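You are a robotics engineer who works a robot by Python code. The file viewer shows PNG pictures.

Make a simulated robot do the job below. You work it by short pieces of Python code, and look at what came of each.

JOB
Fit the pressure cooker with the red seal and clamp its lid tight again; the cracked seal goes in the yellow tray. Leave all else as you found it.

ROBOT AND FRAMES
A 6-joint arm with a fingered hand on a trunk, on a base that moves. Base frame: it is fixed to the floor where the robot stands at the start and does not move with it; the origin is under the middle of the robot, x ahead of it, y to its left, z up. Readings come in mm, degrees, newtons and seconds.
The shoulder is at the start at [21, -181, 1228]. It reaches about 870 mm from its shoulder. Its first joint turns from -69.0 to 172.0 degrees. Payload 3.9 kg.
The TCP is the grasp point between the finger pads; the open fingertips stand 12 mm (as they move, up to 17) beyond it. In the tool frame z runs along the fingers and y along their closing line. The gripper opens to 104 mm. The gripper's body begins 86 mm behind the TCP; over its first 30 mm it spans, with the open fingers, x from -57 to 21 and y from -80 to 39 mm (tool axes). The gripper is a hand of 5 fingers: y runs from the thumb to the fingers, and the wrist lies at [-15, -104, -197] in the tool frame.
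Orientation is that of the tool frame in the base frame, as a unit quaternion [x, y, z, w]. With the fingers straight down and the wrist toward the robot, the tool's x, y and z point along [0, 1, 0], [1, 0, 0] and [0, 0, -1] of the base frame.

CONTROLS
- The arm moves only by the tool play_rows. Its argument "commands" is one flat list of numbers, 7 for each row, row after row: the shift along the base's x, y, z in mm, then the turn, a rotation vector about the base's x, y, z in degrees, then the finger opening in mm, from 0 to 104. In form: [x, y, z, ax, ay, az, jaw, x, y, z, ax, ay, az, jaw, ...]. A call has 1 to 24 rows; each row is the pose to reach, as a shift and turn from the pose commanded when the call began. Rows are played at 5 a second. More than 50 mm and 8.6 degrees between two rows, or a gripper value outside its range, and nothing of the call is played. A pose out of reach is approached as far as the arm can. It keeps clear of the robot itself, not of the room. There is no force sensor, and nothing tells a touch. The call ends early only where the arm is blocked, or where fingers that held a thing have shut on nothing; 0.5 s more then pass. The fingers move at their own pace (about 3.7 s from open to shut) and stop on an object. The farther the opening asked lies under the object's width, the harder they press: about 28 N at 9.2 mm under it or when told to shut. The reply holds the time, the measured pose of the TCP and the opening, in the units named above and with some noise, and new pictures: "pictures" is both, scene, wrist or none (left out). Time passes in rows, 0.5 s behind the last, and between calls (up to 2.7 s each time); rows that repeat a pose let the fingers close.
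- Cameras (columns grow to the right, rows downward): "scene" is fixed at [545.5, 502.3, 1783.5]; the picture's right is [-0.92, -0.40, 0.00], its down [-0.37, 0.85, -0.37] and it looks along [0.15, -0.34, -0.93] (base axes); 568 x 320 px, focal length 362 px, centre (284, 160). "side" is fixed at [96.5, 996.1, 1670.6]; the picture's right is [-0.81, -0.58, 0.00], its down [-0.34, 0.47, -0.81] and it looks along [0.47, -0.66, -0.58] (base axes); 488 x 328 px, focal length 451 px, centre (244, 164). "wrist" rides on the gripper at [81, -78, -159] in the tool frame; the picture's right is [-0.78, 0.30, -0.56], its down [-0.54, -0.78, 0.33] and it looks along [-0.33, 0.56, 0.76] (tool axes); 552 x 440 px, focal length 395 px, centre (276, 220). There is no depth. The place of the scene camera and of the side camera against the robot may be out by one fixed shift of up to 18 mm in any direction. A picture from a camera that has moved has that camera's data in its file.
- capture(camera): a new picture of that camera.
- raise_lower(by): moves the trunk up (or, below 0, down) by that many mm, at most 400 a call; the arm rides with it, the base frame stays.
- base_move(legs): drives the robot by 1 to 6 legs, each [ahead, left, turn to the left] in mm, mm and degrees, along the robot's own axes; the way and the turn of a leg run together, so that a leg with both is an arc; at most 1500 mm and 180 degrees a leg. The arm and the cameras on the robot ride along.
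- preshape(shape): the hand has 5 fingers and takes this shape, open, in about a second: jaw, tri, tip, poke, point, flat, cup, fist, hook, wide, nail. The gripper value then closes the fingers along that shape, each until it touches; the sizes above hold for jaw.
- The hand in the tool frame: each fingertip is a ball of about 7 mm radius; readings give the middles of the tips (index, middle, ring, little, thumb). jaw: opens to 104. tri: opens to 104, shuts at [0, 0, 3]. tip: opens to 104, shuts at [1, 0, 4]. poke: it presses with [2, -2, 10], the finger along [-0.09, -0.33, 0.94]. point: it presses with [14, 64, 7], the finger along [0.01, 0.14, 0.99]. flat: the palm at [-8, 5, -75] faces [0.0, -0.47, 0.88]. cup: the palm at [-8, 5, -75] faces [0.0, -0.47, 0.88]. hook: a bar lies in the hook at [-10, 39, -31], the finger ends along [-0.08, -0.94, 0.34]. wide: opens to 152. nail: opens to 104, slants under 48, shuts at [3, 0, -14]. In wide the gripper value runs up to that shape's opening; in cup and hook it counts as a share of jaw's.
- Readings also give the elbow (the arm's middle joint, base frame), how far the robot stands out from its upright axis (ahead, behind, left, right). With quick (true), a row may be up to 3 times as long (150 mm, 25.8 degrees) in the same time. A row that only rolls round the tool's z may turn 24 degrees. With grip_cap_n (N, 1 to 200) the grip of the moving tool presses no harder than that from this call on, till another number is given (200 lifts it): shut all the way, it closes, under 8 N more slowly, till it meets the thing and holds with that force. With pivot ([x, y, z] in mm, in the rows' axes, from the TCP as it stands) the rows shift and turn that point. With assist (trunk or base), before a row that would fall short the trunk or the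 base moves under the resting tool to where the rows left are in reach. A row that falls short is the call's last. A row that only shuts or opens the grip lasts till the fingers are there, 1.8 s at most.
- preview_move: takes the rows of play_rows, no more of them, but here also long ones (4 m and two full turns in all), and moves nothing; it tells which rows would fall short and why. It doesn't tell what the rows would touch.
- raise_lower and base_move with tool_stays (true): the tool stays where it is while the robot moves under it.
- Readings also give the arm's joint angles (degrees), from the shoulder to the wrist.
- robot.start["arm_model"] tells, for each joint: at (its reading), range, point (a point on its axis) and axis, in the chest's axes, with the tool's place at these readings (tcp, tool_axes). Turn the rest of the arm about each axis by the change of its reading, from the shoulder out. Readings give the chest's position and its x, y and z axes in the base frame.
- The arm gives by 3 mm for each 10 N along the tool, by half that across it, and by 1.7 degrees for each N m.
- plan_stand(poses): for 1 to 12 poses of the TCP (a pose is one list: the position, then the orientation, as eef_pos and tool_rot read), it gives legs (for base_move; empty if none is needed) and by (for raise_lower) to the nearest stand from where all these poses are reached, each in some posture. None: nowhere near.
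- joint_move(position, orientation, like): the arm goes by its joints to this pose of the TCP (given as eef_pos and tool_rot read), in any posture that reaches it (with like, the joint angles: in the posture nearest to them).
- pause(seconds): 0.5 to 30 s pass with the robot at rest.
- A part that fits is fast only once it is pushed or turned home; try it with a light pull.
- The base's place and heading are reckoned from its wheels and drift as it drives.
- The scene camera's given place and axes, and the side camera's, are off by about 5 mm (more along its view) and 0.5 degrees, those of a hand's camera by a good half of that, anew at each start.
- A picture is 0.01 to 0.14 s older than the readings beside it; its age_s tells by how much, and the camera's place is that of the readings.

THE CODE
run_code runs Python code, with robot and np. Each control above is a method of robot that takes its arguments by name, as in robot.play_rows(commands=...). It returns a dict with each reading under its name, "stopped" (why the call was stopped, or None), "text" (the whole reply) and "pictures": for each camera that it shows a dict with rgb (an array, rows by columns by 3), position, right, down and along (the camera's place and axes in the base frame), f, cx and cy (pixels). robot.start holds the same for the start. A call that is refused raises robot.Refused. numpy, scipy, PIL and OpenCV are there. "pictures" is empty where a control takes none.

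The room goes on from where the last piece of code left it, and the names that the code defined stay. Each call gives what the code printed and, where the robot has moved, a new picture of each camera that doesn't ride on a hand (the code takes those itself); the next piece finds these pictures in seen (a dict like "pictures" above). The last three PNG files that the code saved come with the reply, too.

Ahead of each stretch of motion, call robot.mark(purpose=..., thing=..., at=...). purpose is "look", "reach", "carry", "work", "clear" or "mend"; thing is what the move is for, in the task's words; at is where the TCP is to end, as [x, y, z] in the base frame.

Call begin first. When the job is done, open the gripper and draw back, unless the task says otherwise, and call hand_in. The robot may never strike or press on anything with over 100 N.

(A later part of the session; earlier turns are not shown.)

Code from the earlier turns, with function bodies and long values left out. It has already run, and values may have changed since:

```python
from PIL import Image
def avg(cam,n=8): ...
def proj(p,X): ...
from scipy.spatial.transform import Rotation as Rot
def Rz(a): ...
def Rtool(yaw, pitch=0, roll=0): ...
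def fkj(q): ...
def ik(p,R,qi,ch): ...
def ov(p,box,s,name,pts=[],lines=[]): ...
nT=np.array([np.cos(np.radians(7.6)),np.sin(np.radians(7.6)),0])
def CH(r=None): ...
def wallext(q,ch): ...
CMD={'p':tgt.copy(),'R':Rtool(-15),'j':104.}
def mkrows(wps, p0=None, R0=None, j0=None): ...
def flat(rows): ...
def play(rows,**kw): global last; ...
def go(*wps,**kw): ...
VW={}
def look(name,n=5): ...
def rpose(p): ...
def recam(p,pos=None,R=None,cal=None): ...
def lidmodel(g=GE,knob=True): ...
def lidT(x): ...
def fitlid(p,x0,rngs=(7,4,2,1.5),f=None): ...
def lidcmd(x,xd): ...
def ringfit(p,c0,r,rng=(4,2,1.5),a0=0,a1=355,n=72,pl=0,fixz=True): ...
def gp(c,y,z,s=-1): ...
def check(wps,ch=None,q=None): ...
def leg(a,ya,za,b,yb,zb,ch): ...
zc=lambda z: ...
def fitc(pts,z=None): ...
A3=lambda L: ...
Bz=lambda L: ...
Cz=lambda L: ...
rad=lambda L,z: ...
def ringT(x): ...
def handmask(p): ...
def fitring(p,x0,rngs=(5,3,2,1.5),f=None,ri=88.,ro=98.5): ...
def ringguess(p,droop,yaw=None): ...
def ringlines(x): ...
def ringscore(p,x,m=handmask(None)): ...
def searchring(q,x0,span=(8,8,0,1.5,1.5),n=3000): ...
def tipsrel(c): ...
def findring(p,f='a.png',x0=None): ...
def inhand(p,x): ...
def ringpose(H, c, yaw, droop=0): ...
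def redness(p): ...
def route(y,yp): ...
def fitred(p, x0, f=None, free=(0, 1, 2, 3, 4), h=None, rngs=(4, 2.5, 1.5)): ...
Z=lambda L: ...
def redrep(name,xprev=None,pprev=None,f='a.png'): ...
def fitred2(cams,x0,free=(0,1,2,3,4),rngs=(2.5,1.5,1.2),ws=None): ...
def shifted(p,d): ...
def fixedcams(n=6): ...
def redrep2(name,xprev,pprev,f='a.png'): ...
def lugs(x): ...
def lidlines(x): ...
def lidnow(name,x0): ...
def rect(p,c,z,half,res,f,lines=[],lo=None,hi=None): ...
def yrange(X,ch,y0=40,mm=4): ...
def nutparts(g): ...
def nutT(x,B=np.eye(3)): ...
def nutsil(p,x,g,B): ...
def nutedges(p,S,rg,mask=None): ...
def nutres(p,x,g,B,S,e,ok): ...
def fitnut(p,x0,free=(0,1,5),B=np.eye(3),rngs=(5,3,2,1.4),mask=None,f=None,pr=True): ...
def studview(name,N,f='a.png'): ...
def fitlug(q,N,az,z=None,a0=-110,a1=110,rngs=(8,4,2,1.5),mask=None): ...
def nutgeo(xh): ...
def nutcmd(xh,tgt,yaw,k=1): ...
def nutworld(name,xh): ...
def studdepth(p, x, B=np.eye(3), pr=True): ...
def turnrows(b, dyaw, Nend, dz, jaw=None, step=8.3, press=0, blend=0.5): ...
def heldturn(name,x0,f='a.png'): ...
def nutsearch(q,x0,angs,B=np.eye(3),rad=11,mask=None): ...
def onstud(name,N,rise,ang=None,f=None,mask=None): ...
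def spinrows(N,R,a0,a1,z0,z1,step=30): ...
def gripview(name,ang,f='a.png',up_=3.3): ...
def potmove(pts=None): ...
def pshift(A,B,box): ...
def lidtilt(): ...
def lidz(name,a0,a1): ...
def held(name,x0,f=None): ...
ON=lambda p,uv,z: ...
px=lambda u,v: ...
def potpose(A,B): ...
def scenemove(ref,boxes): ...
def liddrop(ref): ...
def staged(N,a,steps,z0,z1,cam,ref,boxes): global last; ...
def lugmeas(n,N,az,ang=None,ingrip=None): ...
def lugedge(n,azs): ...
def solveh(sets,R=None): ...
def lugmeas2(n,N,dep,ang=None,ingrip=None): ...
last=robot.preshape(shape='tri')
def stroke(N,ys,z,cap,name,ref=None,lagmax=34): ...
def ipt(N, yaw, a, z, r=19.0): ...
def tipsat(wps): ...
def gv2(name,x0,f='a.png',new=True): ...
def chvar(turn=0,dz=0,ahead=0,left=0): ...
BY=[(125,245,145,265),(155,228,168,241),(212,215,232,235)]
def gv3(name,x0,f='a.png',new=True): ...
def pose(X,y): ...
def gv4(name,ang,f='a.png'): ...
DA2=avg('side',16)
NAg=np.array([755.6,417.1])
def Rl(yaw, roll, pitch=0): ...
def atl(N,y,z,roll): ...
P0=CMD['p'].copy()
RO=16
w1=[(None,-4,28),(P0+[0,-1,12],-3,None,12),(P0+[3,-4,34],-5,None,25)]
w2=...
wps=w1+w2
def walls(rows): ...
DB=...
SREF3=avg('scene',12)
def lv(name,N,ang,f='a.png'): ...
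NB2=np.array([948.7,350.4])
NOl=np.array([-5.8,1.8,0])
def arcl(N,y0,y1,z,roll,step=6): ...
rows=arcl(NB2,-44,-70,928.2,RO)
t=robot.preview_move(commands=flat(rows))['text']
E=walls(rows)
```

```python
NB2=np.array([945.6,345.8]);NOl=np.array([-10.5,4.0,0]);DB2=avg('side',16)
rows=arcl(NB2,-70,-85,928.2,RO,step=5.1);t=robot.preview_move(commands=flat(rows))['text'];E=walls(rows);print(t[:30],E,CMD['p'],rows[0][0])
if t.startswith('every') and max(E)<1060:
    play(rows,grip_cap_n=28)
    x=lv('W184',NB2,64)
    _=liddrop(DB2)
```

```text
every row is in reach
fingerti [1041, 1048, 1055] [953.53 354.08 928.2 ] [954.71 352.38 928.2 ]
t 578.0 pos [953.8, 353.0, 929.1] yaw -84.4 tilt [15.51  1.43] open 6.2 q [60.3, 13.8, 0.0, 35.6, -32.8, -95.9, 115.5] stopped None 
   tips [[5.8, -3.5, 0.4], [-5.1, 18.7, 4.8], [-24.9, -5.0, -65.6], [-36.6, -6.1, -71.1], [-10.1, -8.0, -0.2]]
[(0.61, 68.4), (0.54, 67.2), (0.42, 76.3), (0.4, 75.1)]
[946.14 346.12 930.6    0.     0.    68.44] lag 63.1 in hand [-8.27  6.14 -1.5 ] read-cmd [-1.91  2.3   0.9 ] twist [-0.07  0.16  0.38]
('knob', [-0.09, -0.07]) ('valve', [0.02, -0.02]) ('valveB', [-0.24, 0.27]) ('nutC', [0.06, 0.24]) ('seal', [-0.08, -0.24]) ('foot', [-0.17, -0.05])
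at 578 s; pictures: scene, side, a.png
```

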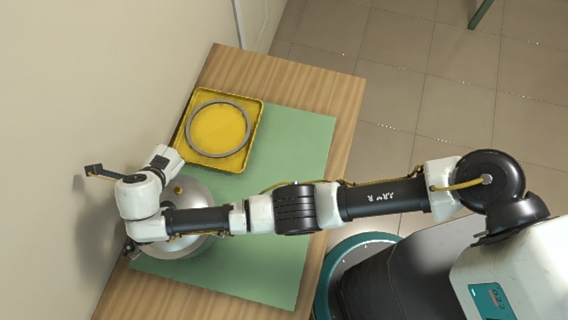

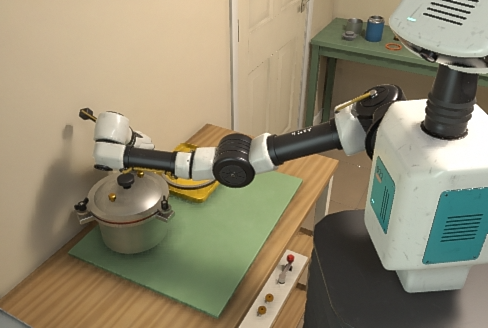

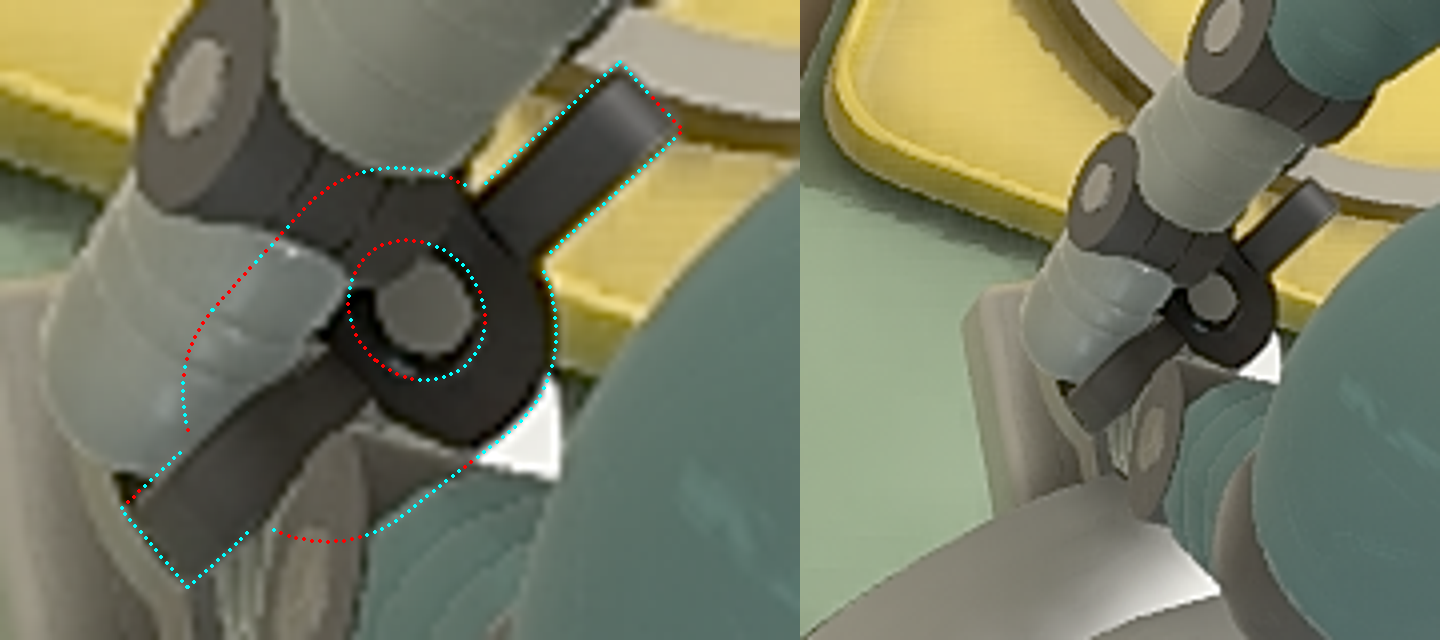

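```python
NC2=np.array([917.,549.])
P1=atl(NB2,-72,928.5,RO)
w1=[(atl(NB2,-78,928.4,RO),Rl(-78,RO),0),(P1,Rl(-71,RO),28),(P1+[-2,0,13],Rl(-66,RO-1),None,14),(P1+[-8,0,36],Rl(-59,RO-3),None,25),([930,352,985],Rl(-56,6),None,30)]
rows=mkrows(w1);t=robot.preview_move(commands=flat(rows))['text'];E=walls(rows);print(t[:30],E)
q=np.array(last['joint angles'])
for P,R,j in rows:q=ik(P,R,q,CH())[0]
qe=q.copy()
for turn in(0,5,10,15,20,24):
    c=chvar(turn);p,R,_,_=fkj(qe);print(turn,wallext(qe,c),(c[0]+c[1]@p).round())
for turn in(16,20,24):
  for roll in(0,6):
    c=chvar(turn);q=qe.copy();o=[]
    for y in range(-30,-91,-4):
        q,e,m=ik(np.r_[NC2,928]-Rtool(y)@[-6,1.5,0],Rl(y,roll),q,c)
        if e>1:break
        o.append((y,int(m),int(q[1]),int(q[3])))
    print(turn,roll,o[:1],o[-4:])
if t.startswith('every') and max(E)<1060:
    robot.mark(purpose='clear',thing='wing nut of the lid',at=[930,352,985])
    play(rows,grip_cap_n=19)
```

```text
every row is in reach
fingerti [1045, 1034, 1028, 1017, 1015]
0 [920, 913, 1015, 882] [930. 352. 985.]
5 [910, 908, 1011, 886] [926. 417. 985.]
10 [895, 898, 1001, 885] [916. 482. 985.]
15 [875, 884, 986, 879] [901. 545. 985.]
20 [850, 865, 964, 868] [880. 607. 985.]
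24 [826, 846, 944, 855] [860. 655. 985.]
16 0 [(-30, 23, 17, 50)] [(-42, 22, 16, 38), (-46, 22, 16, 33), (-50, 22, 15, 27), (-54, 16, 15, 18)]
16 6 [(-30, 24, 19, 58)] [(-54, 20, 16, 36), (-58, 20, 15, 31), (-62, 21, 15, 24), (-66, 11, 15, 13)]
20 0 [(-30, 20, 23, 56)] [(-50, 18, 20, 36), (-54, 18, 20, 30), (-58, 19, 20, 23), (-62, 9, 20, 11)]
20 6 [(-30, 21, 24, 64)] [(-58, 16, 20, 39), (-62, 16, 20, 34), (-66, 17, 20, 28), (-70, 17, 19, 19)]
24 0 [(-30, 17, 29, 61)] [(-54, 14, 25, 39), (-58, 14, 25, 33), (-62, 15, 25, 27), (-66, 16, 24, 18)]
24 6 [(-30, 19, 31, 68)] [(-66, 12, 25, 37), (-70, 13, 24, 31), (-74, 14, 24, 24), (-78, 9, 24, 11)]
t 579.7 pos [930.9, 351.2, 982.1] yaw -55.9 tilt [4.57 3.44] open 27.6 q [53.1, 16.6, 0.0, 62.0, -26.5, -103.0, 77.9] stopped None 
   tips [[9.5, 20.4, 4.2], [-8.3, 20.1, 3.9], [-25.8, -7.0, -57.7], [-37.0, -8.0, -64.2], [-0.1, -22.1, 3.3]]
at 580 s; pictures: scene, side
```

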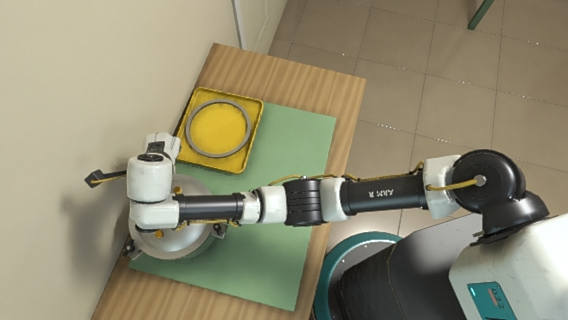

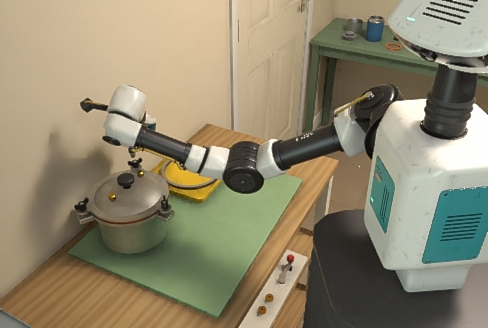

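```python
print(nT,last['text'][-330:]); print(robot.start['stands out'])
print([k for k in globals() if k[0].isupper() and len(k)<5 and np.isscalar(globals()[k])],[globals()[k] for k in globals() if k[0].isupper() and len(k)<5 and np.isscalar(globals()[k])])
s=avg('scene',6);d=avg('side',6)
def hit(p,u,v,z):
    r=np.array(p['along'])+np.array(p['right'])*(u-p['cx'])/p['f']+np.array(p['down'])*(v-p['cy'])/p['f'];o=np.array(p['position']);return o+r*(z-o[2])/r[2]
b=np.array(last['robot x, y, heading'])
for z in(760,790):
    print(z,[ (hit(s,u,v,z).round(),round((hit(s,u,v,z)[:2]-b[:2])@nT[:2])) for u,v in((366,79),(313,318))],[(hit(d,u,v,z).round(),round((hit(d,u,v,z)[:2]-b[:2])@nT[:2])) for u,v in((308,257),(262,328),(291,258))])
for z in(700,800,900):
    print(z,[(hit(d,u,v,z).round(),round(np.linalg.norm(hit(d,u,v,z)[:2]-b[:2]))) for u,v in((335,212),(314,225),(313,290),(330,327))])
Image.fromarray(np.clip(d['rgb'],0,255).astype('uint8')).resize((1220,820),Image.LANCZOS).save('c.png')
```

```text
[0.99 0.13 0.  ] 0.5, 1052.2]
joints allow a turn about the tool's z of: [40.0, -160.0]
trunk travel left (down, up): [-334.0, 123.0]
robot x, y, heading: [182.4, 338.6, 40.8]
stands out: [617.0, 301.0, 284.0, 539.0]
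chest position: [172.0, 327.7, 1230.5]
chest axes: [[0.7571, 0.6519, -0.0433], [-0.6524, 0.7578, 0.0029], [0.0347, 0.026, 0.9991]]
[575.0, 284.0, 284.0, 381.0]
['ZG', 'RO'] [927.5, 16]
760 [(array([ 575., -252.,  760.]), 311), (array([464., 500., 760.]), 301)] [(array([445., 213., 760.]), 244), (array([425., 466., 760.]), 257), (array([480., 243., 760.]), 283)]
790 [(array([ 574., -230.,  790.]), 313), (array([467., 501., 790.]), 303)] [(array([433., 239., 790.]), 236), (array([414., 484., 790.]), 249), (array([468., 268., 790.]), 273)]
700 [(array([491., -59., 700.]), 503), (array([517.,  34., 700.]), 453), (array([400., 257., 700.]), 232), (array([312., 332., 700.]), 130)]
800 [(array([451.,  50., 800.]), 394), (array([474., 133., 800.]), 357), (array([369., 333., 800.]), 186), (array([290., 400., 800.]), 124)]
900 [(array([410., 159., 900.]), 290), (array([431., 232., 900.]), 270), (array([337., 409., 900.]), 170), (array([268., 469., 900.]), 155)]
at 580 s; pictures: c.png
```

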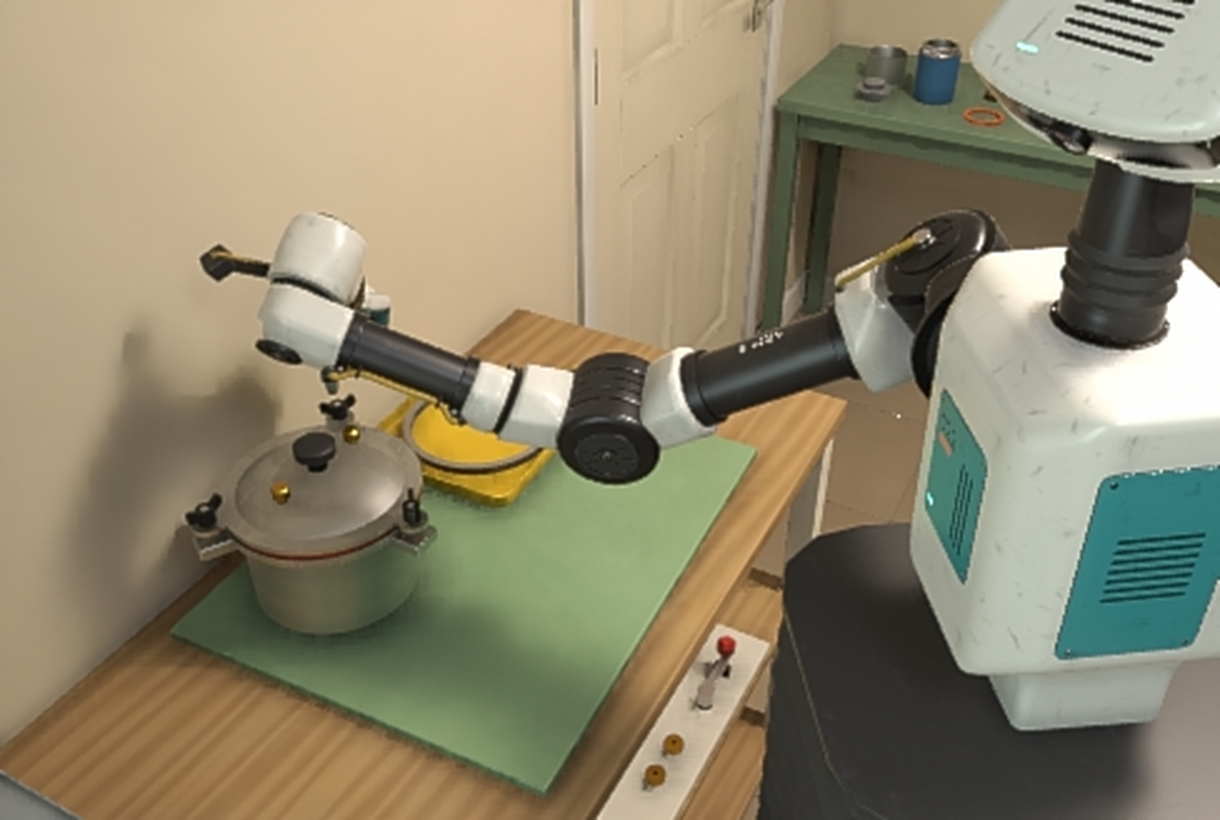

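```python
from PIL import ImageDraw
def drawon(p,box,sc,curves,gam=.55):
    im=Image.fromarray(np.clip(255*(np.clip(p['rgb'],0,255)/255)**gam,0,255).astype('uint8')).crop(box);im=im.resize((im.width*sc,im.height*sc),Image.LANCZOS);D=ImageDraw.Draw(im)
    for C,col in curves:
        for X in C:
            u=proj(p,np.array(X,float));u=((u[0]-box[0]+.5)*sc,(u[1]-box[1]+.5)*sc);D.ellipse([u[0]-1.5,u[1]-1.5,u[0]+1.5,u[1]+1.5],fill=col)
    return im
px=((362,210),(345,210),(328,214),(316,223),(313,236),(316,255),(325,290),(340,318))
cur=[([hit(d,u,v,z) for u,v in px],c) for z,c in((850,'red'),(900,'lime'),(950,'cyan'),(1000,'yellow'))]
for C,c in cur:print(c,[(round(np.linalg.norm(X[:2]-b[:2])),round(np.degrees(np.arctan2(X[1]-b[1],X[0]-b[0])))) for X in C])
drawon(s,(290,170,568,320),4,cur).save('a.png');drawon(d,(280,180,488,328),4,cur[:1]).save('b.png')
# knob height
print([ (z,hit(d,125.5,178,z).round(),hit(s,167,210,z).round()) for z in(955,965,975,985)])
```

```text
red [(343, -56), (345, -48), (338, -40), (316, -32), (279, -25), (225, -17), (150, 6), (110, 36)]
lime [(287, -52), (291, -44), (289, -34), (273, -25), (243, -17), (198, -6), (145, 23), (127, 52)]
cyan [(232, -47), (240, -37), (244, -27), (235, -16), (213, -6), (180, 7), (153, 38), (152, 64)]
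yellow [(180, -39), (194, -28), (204, -16), (205, -4), (192, 7), (174, 23), (171, 52), (182, 72)]
[(955, array([892., 416., 955.]), array([879., 422., 955.])), (965, array([881., 424., 965.]), array([875., 423., 965.])), (975, array([870., 432., 975.]), array([871., 424., 975.])), (985, array([859., 440., 985.]), array([867., 425., 985.]))]
at 580 s; pictures: a.png, b.png
```

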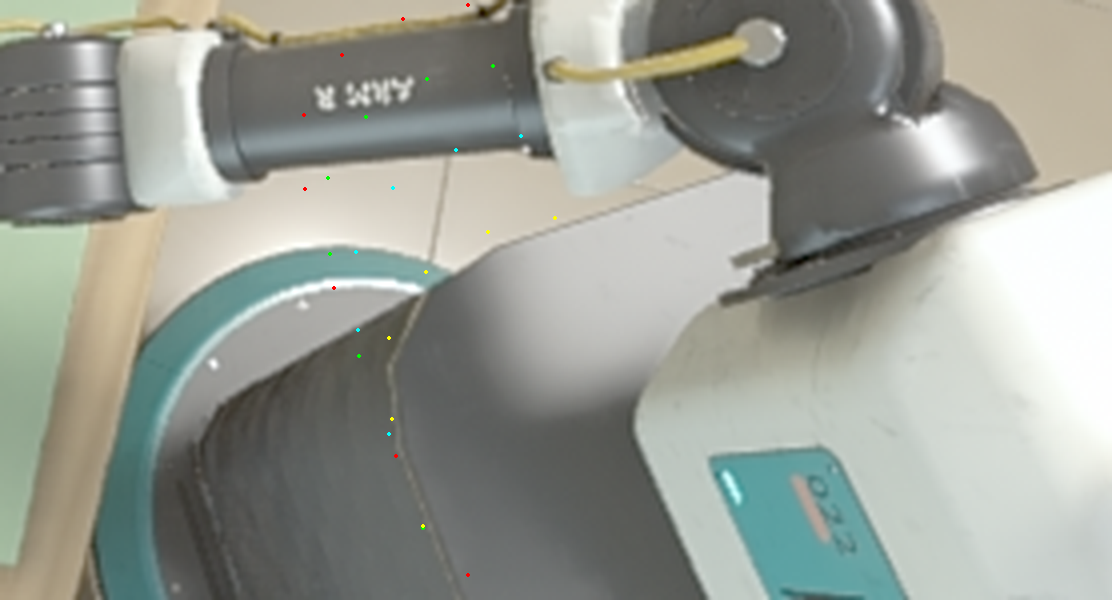

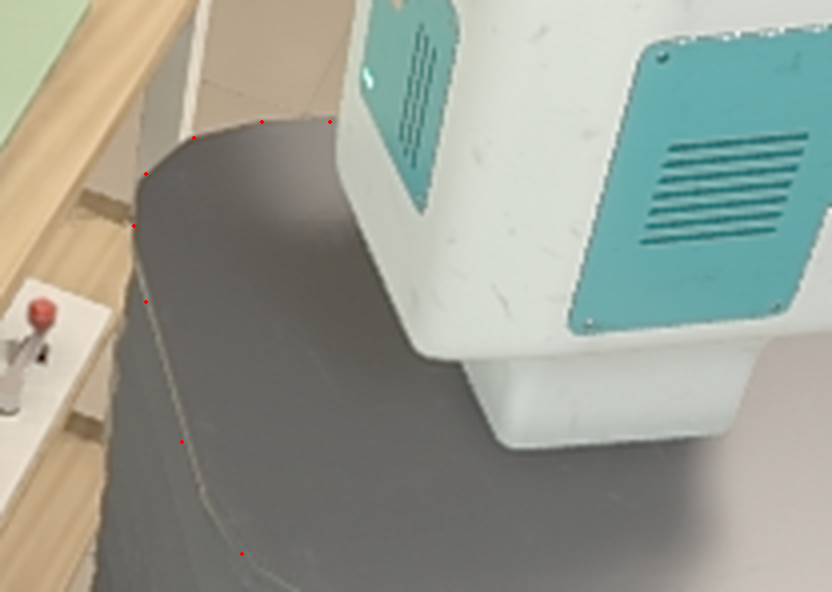

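```python
robot.mark(purpose='reach',thing='wing nut of the lid',at=[920,554,928])
DB3=avg('side',12);SREF4=avg('scene',12)
b0=np.array(last['robot x, y, heading'])
last=robot.base_move(legs=[[0,0,23]]);print(last['text'])
b1=np.array(last['robot x, y, heading']);Q=Rz(b1[2]-b0[2])
CMD['p']=np.r_[b1[:2],0]+Q@(CMD['p']-np.r_[b0[:2],0]);CMD['R']=Q@CMD['R'];print(CMD['p'],np.degrees(Rot.from_matrix(Rot.from_quat(last['tool_rot']).as_matrix()@CMD['R'].T).as_rotvec()))
look('W185',8);print(onstud('W185',NC2,-0.4,93,f='a.png'))
Image.fromarray(np.clip(VW['W185']['rgb'],0,255).astype('uint8')).resize((1104,880),Image.LANCZOS).save('b.png')
```

```text
time: 581.5
eef_pos: [867.4, 640.4, 982.4]
tool_rot: [0.878, 0.475, 0.044, -0.026]
opening: 27.6
shape: tri
fingertips: [[9.5, 20.4, 4.2], [-8.3, 20.1, 3.9], [-25.4, -6.7, -56.3], [-36.0, -7.3, -62.4], [-0.1, -22.1, 3.3]]
joint angles: [53.2, 16.7, 0.0, 61.9, -26.5, -102.9, 78.0]
elbow: [551.5, 473.9, 1050.2]
trunk travel left (down, up): [-334.0, 123.0]
robot x, y, heading: [180.0, 339.3, 63.5]
stands out: [617.0, 286.0, 290.0, 539.0]
chest position: [178.5, 323.4, 1229.9]
chest axes: [[0.4443, 0.8948, -0.043], [-0.8956, 0.4449, 0.0031], [0.0219, 0.0371, 0.9991]]
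[864.52 640.17 985.  ] [0.   0.26 0.14]
nut [916.77 552.54 930.7    0.     0.    95.34] med 0.3 71 / 154
  depth -0.25 side -0.4 corr 0.52
(array([916.77, 552.54, 930.7 ,   0.  ,   0.  ,  95.34]), np.float64(-0.2499999999999989))
at 581 s; pictures: scene, side, a.png, b.png
```

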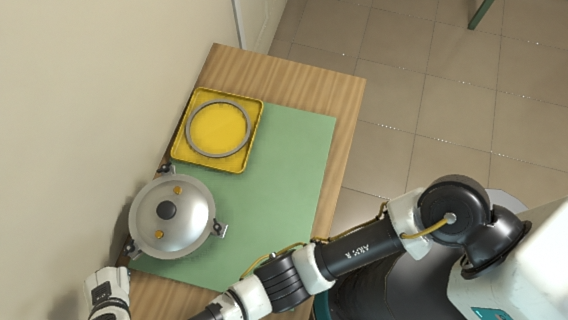

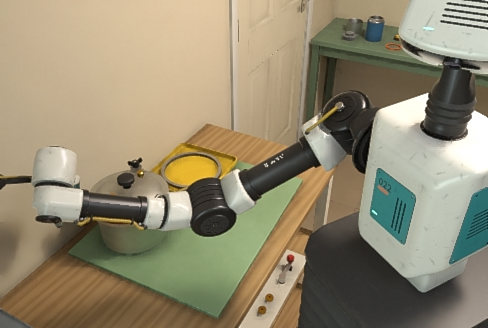

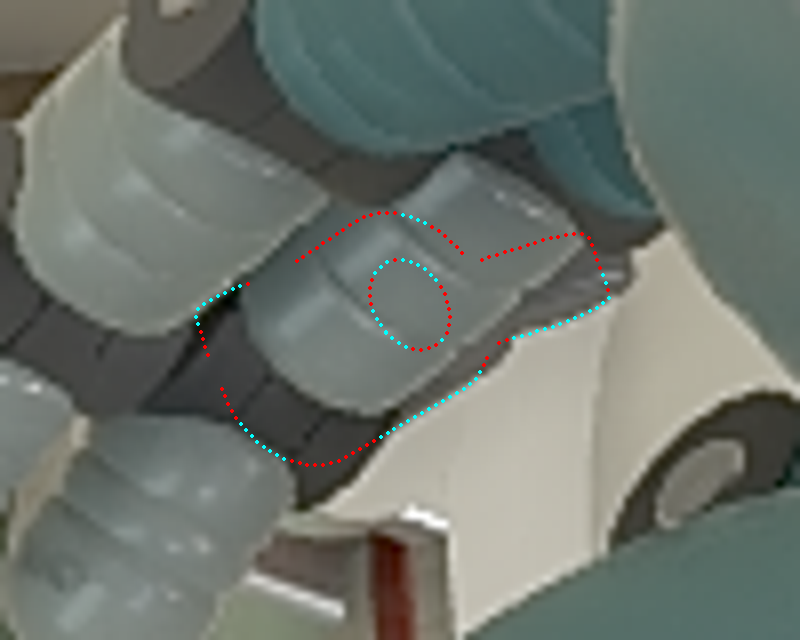

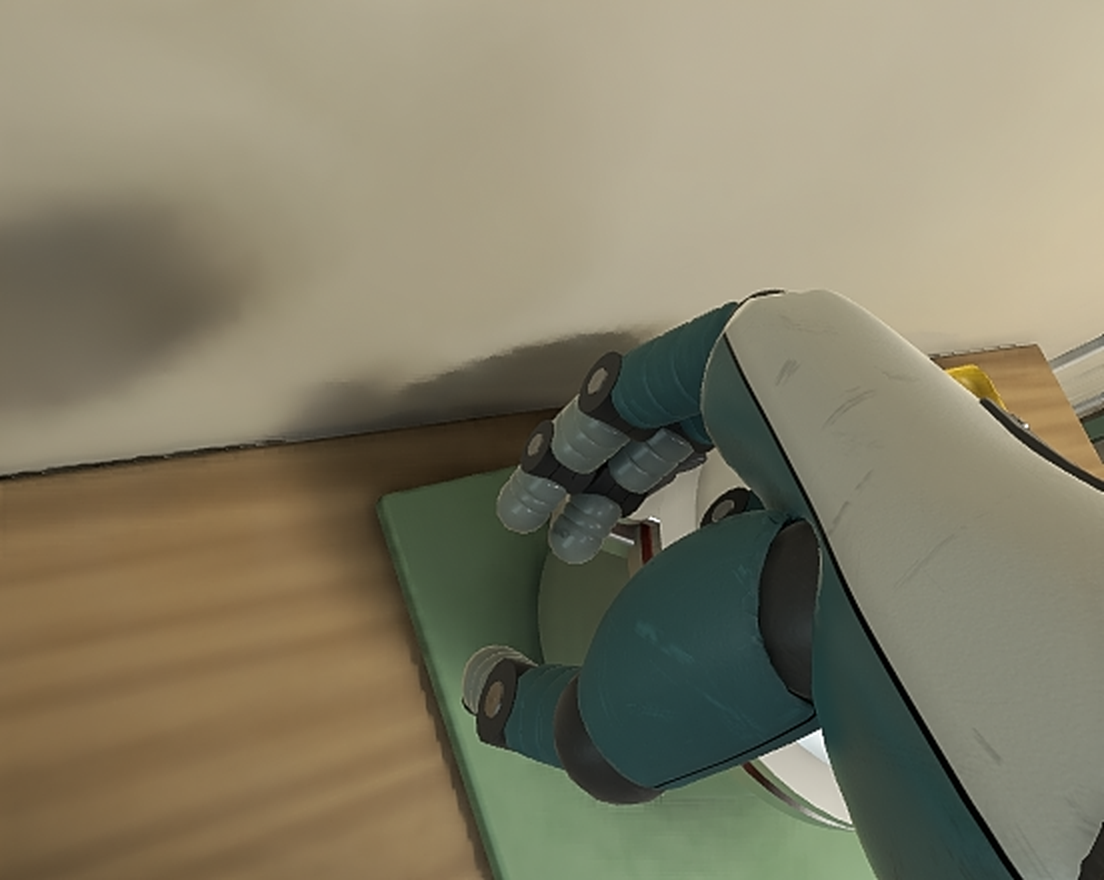

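```python
_=scenemove(SREF4,[(125,242,140,258),(214,222,230,238)])
SREF4=avg('scene',12)
RO=3;NOl=np.array([-5.5,1.0,0])
wps=[(atl(NC2,-32,966,RO)+[-6,10,0],Rl(-32,RO),None,35),(atl(NC2,-32,952,RO),Rl(-32,RO),None,20)]
rows=mkrows(wps);t=robot.preview_move(commands=flat(rows))['text'];E=walls(rows);print(t[:30],E)
if t.startswith('every'):
    play(rows)
    look('W186',8);print(onstud('W186',NC2,-0.4,93,f='a.png'),last['eef_pos']-CMD['p'])
    Image.fromarray(np.clip(VW['W186']['rgb'],0,255).astype('uint8')).resize((1104,880),Image.LANCZOS).save('b.png')
```

```text
scene shift mm [[0.04, -0.03], [0.23, 0.42]]
every row is in reach
fingerti [962, 976, 990, 994]
t 582.8 pos [925.9, 556.4, 950.3] yaw -31.9 tilt [1.38 2.47] open 27.6 q [46.4, 28.2, 0.0, 63.2, -15.6, -98.7, 74.2] stopped None 
   tips [[9.5, 20.4, 4.2], [-8.3, 20.1, 3.9], [-25.4, -6.7, -56.3], [-36.0, -7.3, -62.4], [-0.1, -22.1, 3.3]]
nut [919.71 549.73 930.7    0.     0.    94.  ] med 0.2 198 / 239
  depth -0.30 side -0.0 corr 0.96
(array([919.71, 549.73, 930.7 ,   0.  ,   0.  ,  94.  ]), np.float64(-0.29999999999999893)) [ 6.83  2.21 -1.7 ]
at 583 s; pictures: scene, side, a.png, b.png
```

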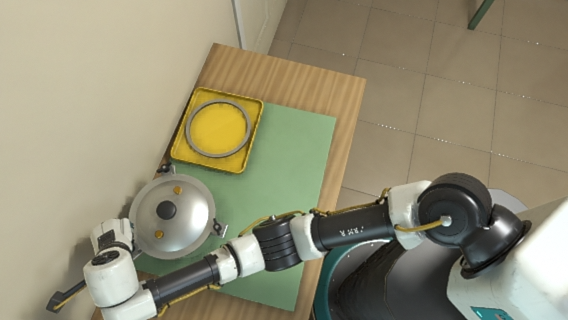

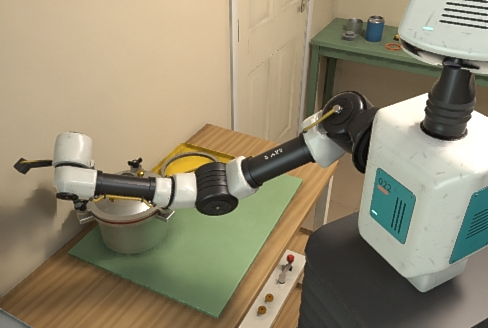

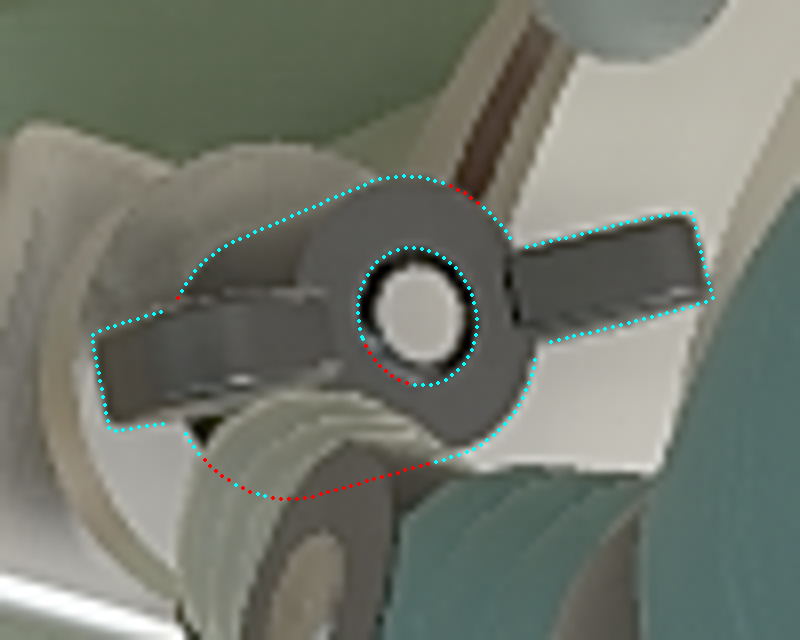

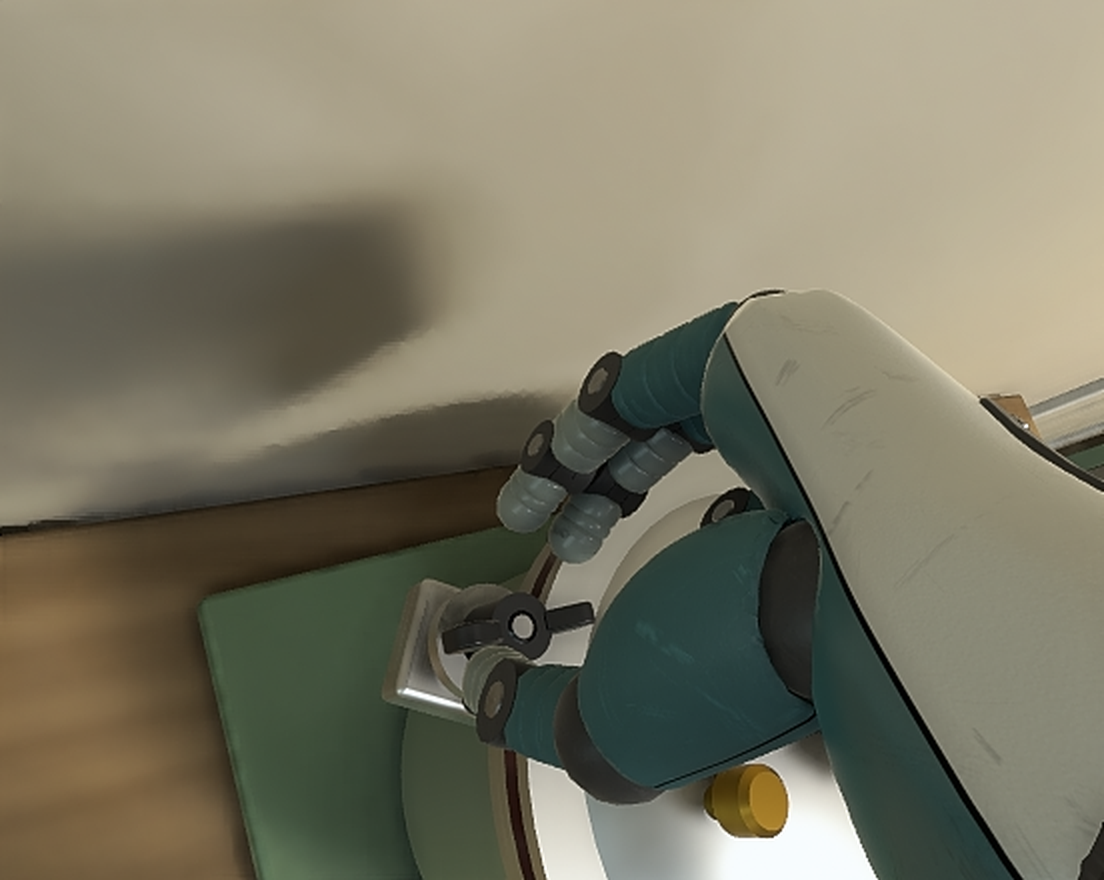

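```python
CMD['p']=CMD['p']+[6.,2.4,0];NC2=np.array([919.4,549.8])
go((atl(NC2,-32,942,RO),None,None,12),(atl(NC2,-32,928.2,RO),None,None,7),grip_cap_n=26)
x=lv('W187',NC2,94)
```

```text
t 583.8 pos [920.3, 554.3, 925.3] yaw -31.9 tilt [1.38 2.47] open 27.6 q [43.2, 27.9, 0.0, 63.9, -15.0, -97.2, 76.1] stopped None 
   tips [[9.5, 20.4, 4.2], [-8.3, 20.1, 3.9], [-25.4, -6.7, -56.3], [-36.0, -7.3, -62.4], [-0.1, -22.1, 3.3]]
[(0.75, 93.9), (0.75, 94.1), (0.75, 94.2), (0.53, 105.3)]
[919.5  550.07 930.6    0.     0.    93.9 ] lag 35.9 in hand [-4.02  1.56 -5.3 ] read-cmd [-1.17 -0.69 -2.9 ] twist [-0.05  0.14  0.04]
at 584 s; pictures: scene, side, a.png
```

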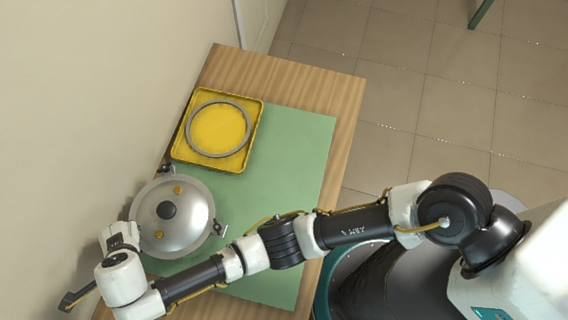

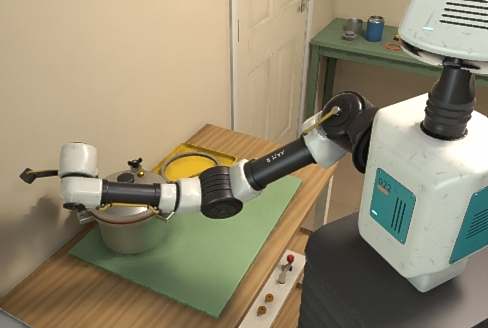

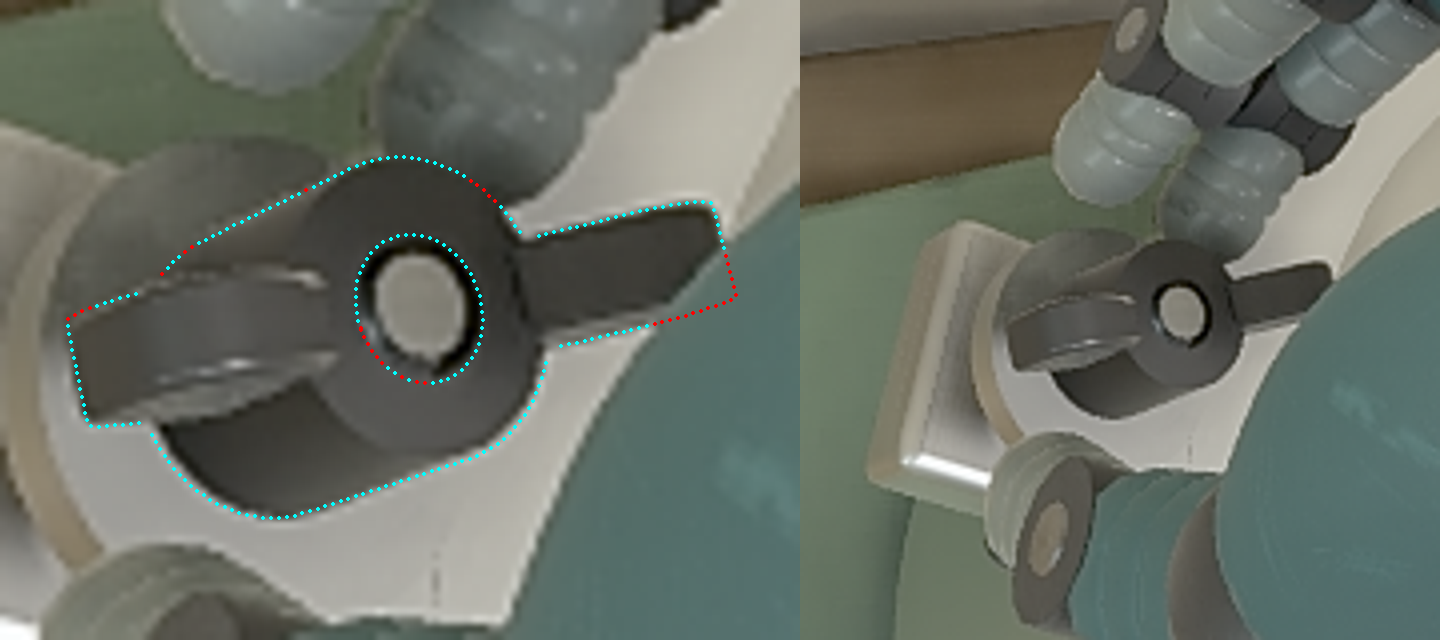

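```python
CMD['p']=CMD['p']+[-.8,-.4,-2.0];NC2=np.array([919.5,550.0]);NOl=np.array([-5.3,1.4,0])
robot.mark(purpose='work',thing='wing nut of the lid',at=atl(NC2,-68,927.2,RO).tolist())
go((atl(NC2,-32,927.2,RO),None,12),(None,None,0),grip_cap_n=26)
rows=arcl(NC2,-32,-50,927.2,RO);t=robot.preview_move(commands=flat(rows))['text'];E=walls(rows);print(t[:30],E)
if t.startswith('every') and max(E)<1060:
    play(rows,grip_cap_n=28)
    x=lv('W188',NC2,84)
    _=scenemove(SREF4,[(155,160,175,175),(214,222,230,238)])
```

```text
t 585.5 pos [919.0, 555.4, 925.7] yaw -31.9 tilt [1.48 2.53] open 9.8 q [43.3, 27.8, 0.0, 64.0, -15.1, -97.2, 76.1] stopped None 
   tips [[7.8, 5.8, 3.1], [-9.6, 16.5, 3.9], [-24.9, -7.1, -60.5], [-35.9, -7.1, -66.6], [-0.1, -11.5, 1.5]]
every row is in reach
fingerti [1008, 1020, 1031]
t 586.5 pos [920.8, 556.4, 925.3] yaw -49.1 tilt [2.11 1.89] open 6.0 q [51.7, 25.1, 0.0, 50.0, -21.4, -100.8, 90.1] stopped None 
   tips [[7.3, 0.2, 1.2], [-7.1, 16.5, 3.8], [-25.0, -4.9, -65.3], [-36.9, -5.7, -69.8], [-4.7, -9.5, 2.0]]
[(0.61, 91.7), (0.6, 91.5), (0.46, 98.8), (0.42, 102.8)]
[918.7  549.88 930.6    0.     0.    91.71] lag 51.1 in hand [-5.83  3.58 -5.3 ] read-cmd [-1.86  1.92 -1.9 ] twist [-0.05  0.11  0.6 ]
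scene shift mm [[0.1, 0.02], [-0.02, 0.02]]
at 587 s; pictures: scene, side, a.png
```

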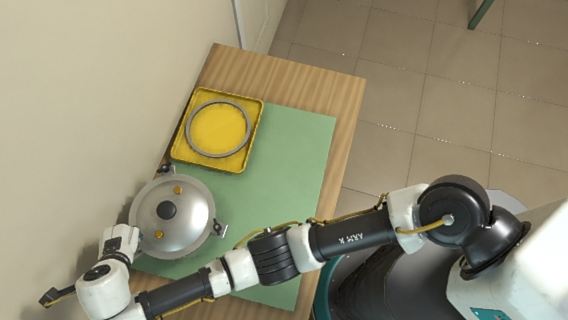

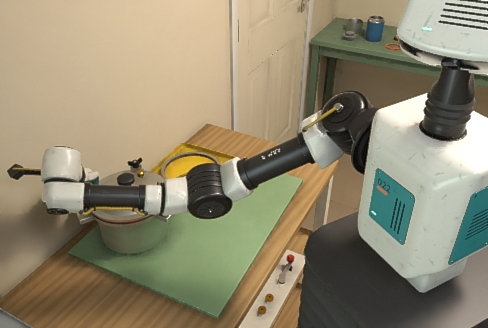

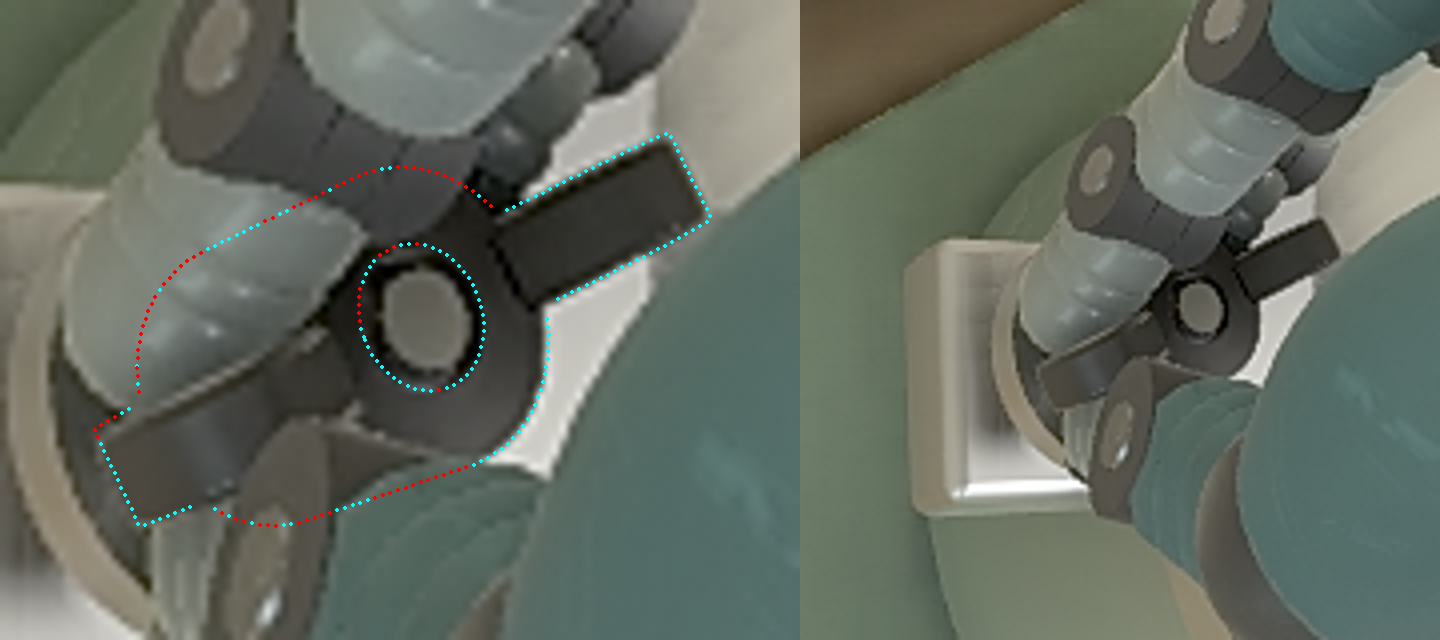

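```python
NC2=np.array([919.2,550.0]);NOl=np.array([-6.0,3.0,0])
rows=arcl(NC2,-50,-64,927.6,RO,step=5);t=robot.preview_move(commands=flat(rows))['text'];E=walls(rows);print(t[:30],E)
if t.startswith('every') and max(E)<1060:
    play(rows,grip_cap_n=28)
    x=lv('W189',NC2,84)
    _=scenemove(SREF4,[(155,160,175,175),(214,222,230,238)])
```

```text
every row is in reach
fingerti [1040, 1048, 1057]
t 587.7 pos [925.6, 554.1, 926.8] yaw -62.9 tilt [2.76 1.25] open 6.4 q [60.9, 23.5, 0.0, 33.5, -25.1, -101.1, 103.1] stopped None 
   tips [[7.2, -1.2, 0.7], [-11.5, 18.4, 4.9], [-25.3, -4.2, -66.2], [-36.9, -5.7, -69.8], [-7.9, -7.5, 1.2]]
[(0.55, 77.8), (0.5, 76.5), (0.42, 102.6), (0.4, 74.3)]
[919.85 544.51 930.6    0.     0.    77.79] lag 51.0 in hand [-9.46  5.98 -3.8 ] read-cmd [ 2.32 -1.23 -0.8 ] twist [-0.08 -0.06  0.75]
scene shift mm [[6.55, -2.36], [3.49, 0.25]]
at 588 s; pictures: scene, side, a.png
```

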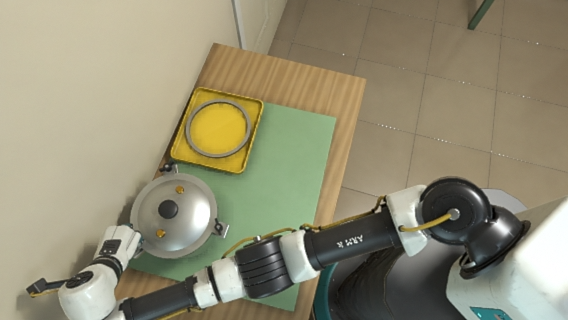

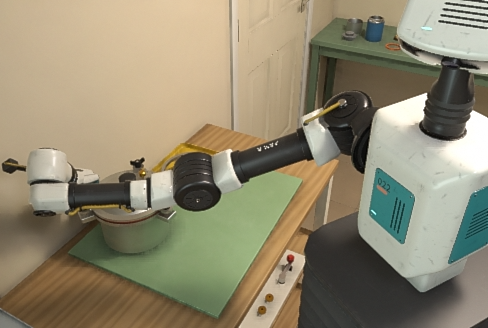

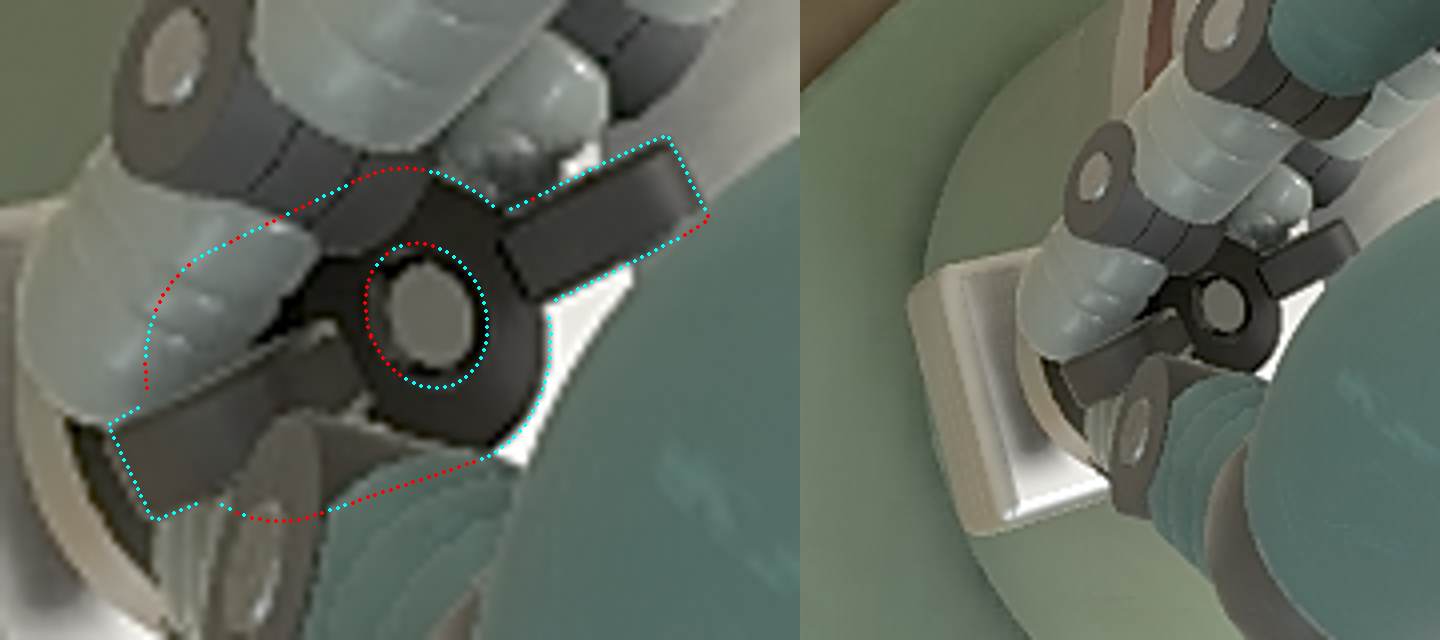

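```python
NC3=np.array([919.6,544.8]);NOl=np.array([-7.5,4.0,0])
Pa=atl(NC3,-57,927.8,RO);NOl=np.array([-5.,1.5,0]);P1=atl(NC3,-50,928.2,RO)
w1=[(Pa,Rl(-57,RO),12),(P1,Rl(-50,RO),30),(P1+[-1,0,13],Rl(-48,RO),None,14),(P1+[-6,2,38],Rl(-46,2),None,27)]
w2=[([885,560,1000],Rl(-44,0),50,45),([780,590,1045],-38,70,45),([660,610,1060],-30,90,45)]
rows=mkrows(w1+w2);t=robot.preview_move(commands=flat(rows))['text'];E=walls(rows);print(t[:300],E,check(w1+w2,q=np.array(last['joint angles'])))
SREF5=avg('scene',12)
if t.startswith('every') and max(E)<1060:
    robot.mark(purpose='clear',thing='pressure cooker',at=[660,610,1060])
    play(rows,grip_cap_n=19)
    _=scenemove(SREF5,[(157,158,177,174),(214,222,230,238)])
    look('W190',10)
    Image.fromarray(np.clip(VW['W190']['rgb'],0,255).astype('uint8')).resize((1104,880),Image.LANCZOS).save('b.png')
```

```text
would fall short: row 7, 8, 9, 10, 11, 12 (row 7: joint 5 at its end (1 is at the shoulder); short by 27.0 mm and 1.0 degrees; no clear posture reaches the last pose from here; it does with the base 141.0 mm ahead and 141.0 to the left; it does with the tool turned by [4.0, -14.0, 0.0] degrees about [1045, 1030, 1025, 1020, 1005, 990, 953, 916, 878, 834, 790, 746] err 0 marg -14 sv 49 q2 -3..26
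at 588 s; pictures: scene, side
```

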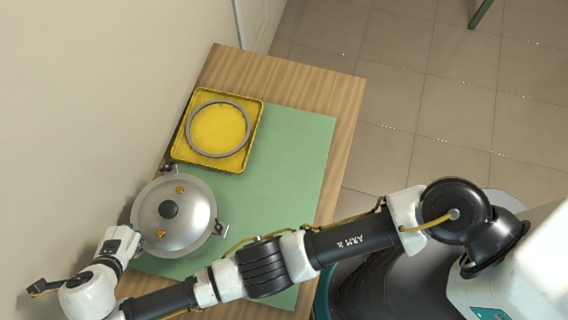

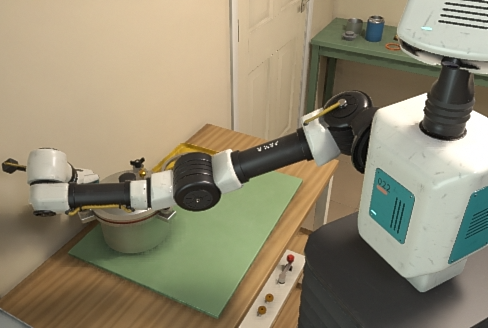

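```python
def Lw(a,yaw): return Rot.from_rotvec(np.radians(a)*np.array([.3,-.954,0])).as_matrix()@Rtool(yaw)
w1[-1]=(P1+[-6,2,38],Lw(5,-47),None,27)
w2=[([888,560,995],Lw(11,-46),50,45),([780,590,1040],Lw(24,-42),70,45),([665,615,1060],Lw(30,-36),90,45)]
rows=mkrows(w1+w2);t=robot.preview_move(commands=flat(rows))['text'];E=walls(rows);print(t[:300],E,check(w1+w2,q=np.array(last['joint angles'])))
q=np.array(last['joint angles']);c=CH()
for P,R,j in rows:
    q=ik(P,R,q,c)[0];pt=fkj(q)[3];print((c[0]+c[1]@np.array(pt[3] if len(pt)==7 else pt[2])).round(),(P+R@[-15,-104,-197]).round(),end=' | ')
if t.startswith('every') and max(E)<1060:
    robot.mark(purpose='clear',thing='pressure cooker',at=[665,615,1060])
    play(rows,grip_cap_n=19)
    _=scenemove(SREF5,[(157,158,177,174),(214,222,230,238)])
    look('W190',10)
    Image.fromarray(np.clip(VW['W190']['rgb'],0,255).astype('uint8')).resize((1104,880),Image.LANCZOS).save('b.png')
```

```text
would fall short: row 11 (row 11: the arm would meet the robot's body; short by 9.0 mm and 1.0 degrees; another posture of the arm reaches the last pose; with assist the robot looks for a place from which the rows are in reach)
fingertips at the last pose, as now bent (base frame): [[667.0, 621.0, 1 [1045, 1030, 1025, 1012, 966, 917, 869, 820, 774, 729, 683] err 0 marg 2 sv 49 q2 -14..26
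[ 594.  454. 1077.] [ 846.  626. 1124.] | [ 592.  436. 1056.] [ 836.  613. 1124.] | [ 593.  433. 1055.] [ 833.  610. 1137.] | [ 591.  432. 1052.] [ 818.  612. 1157.] | [ 576.  426. 1028.] [ 770.  613. 1177.] | [ 555.  428. 1008.] [ 720.  618. 1183.] | [528. 436. 991.] [ 670.  622. 1189.] | [496. 448. 979.] [ 622.  626. 1193.] | [457. 461. 969.] [ 577.  630. 1194.] | [413. 472. 964.] [ 532.  634. 1194.] | [361. 481. 964.] [ 488.  637. 1194.] |
at 588 s; pictures: scene, side
```

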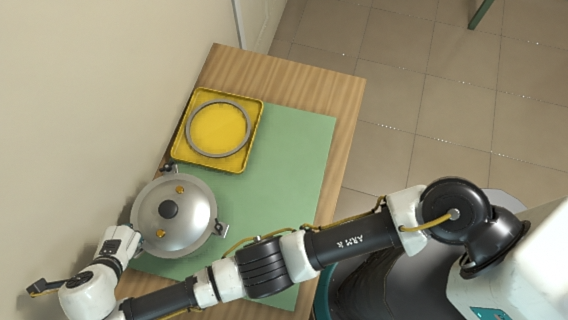

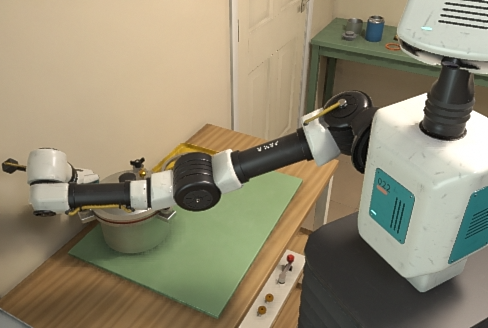

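```python
w2=[([890,560,997],Lw(9,-41),50,45),([770,620,1085],Lw(22,-14),90,45)]
rows=mkrows(w1+w2);t=robot.preview_move(commands=flat(rows))['text'];E=walls(rows);print(t[:300],E,check(w1+w2,q=np.array(last['joint angles'])))
q=np.array(last['joint angles']);c=CH()
for P,R,j in rows:
    q=ik(P,R,q,c)[0];pt=fkj(q)[3];print((c[0]+c[1]@np.array(pt[3] if len(pt)==7 else pt[2])).round(),end=' | ')
if t.startswith('every') and max(E)<1060:
    robot.mark(purpose='clear',thing='pressure cooker',at=[770,620,1085])
    play(rows,grip_cap_n=19)
    _=scenemove(SREF5,[(157,158,177,174),(214,222,230,238)])
    look('W190',10)
    Image.fromarray(np.clip(VW['W190']['rgb'],0,255).astype('uint8')).resize((1104,880),Image.LANCZOS).save('b.png')
```

```text
every row is in reach
fingertips at the last pose, as now bent (base frame): [[769.0, 626.0, 1084.0], [785.0, 603.0, 1083.0], [736.0, 589.0, 1140.0], [731.0, 578.0, 1140.0], [760.0, 614.0, 1079.0]] [1045, 1030, 1025, 1012, 964, 915, 866, 817, 770] err 0 marg 5 sv 49 q2 6..26
[ 594.  454. 1077.] | [ 592.  436. 1056.] | [ 593.  433. 1055.] | [ 591.  432. 1052.] | [ 580.  422. 1029.] | [ 562.  426. 1013.] | [ 542.  434. 1001.] | [518. 447. 992.] | [490. 464. 987.] | t 590.0 pos [768.9, 619.3, 1082.4] yaw -12.0 tilt [20.48  6.32] open 89.2 q [39.7, 6.6, 0.0, 102.6, -46.1, -103.7, 52.1] stopped None 
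   tips [[9.0, 52.2, 3.2], [-8.5, 51.4, 4.1], [-25.4, -6.9, -55.2], [-35.8, -7.7, -61.9], [0.2, -53.3, 3.4]]
scene shift mm [[-0.02, -0.03], [-0.01, -0.06]]
at 590 s; pictures: scene, side, b.png
```

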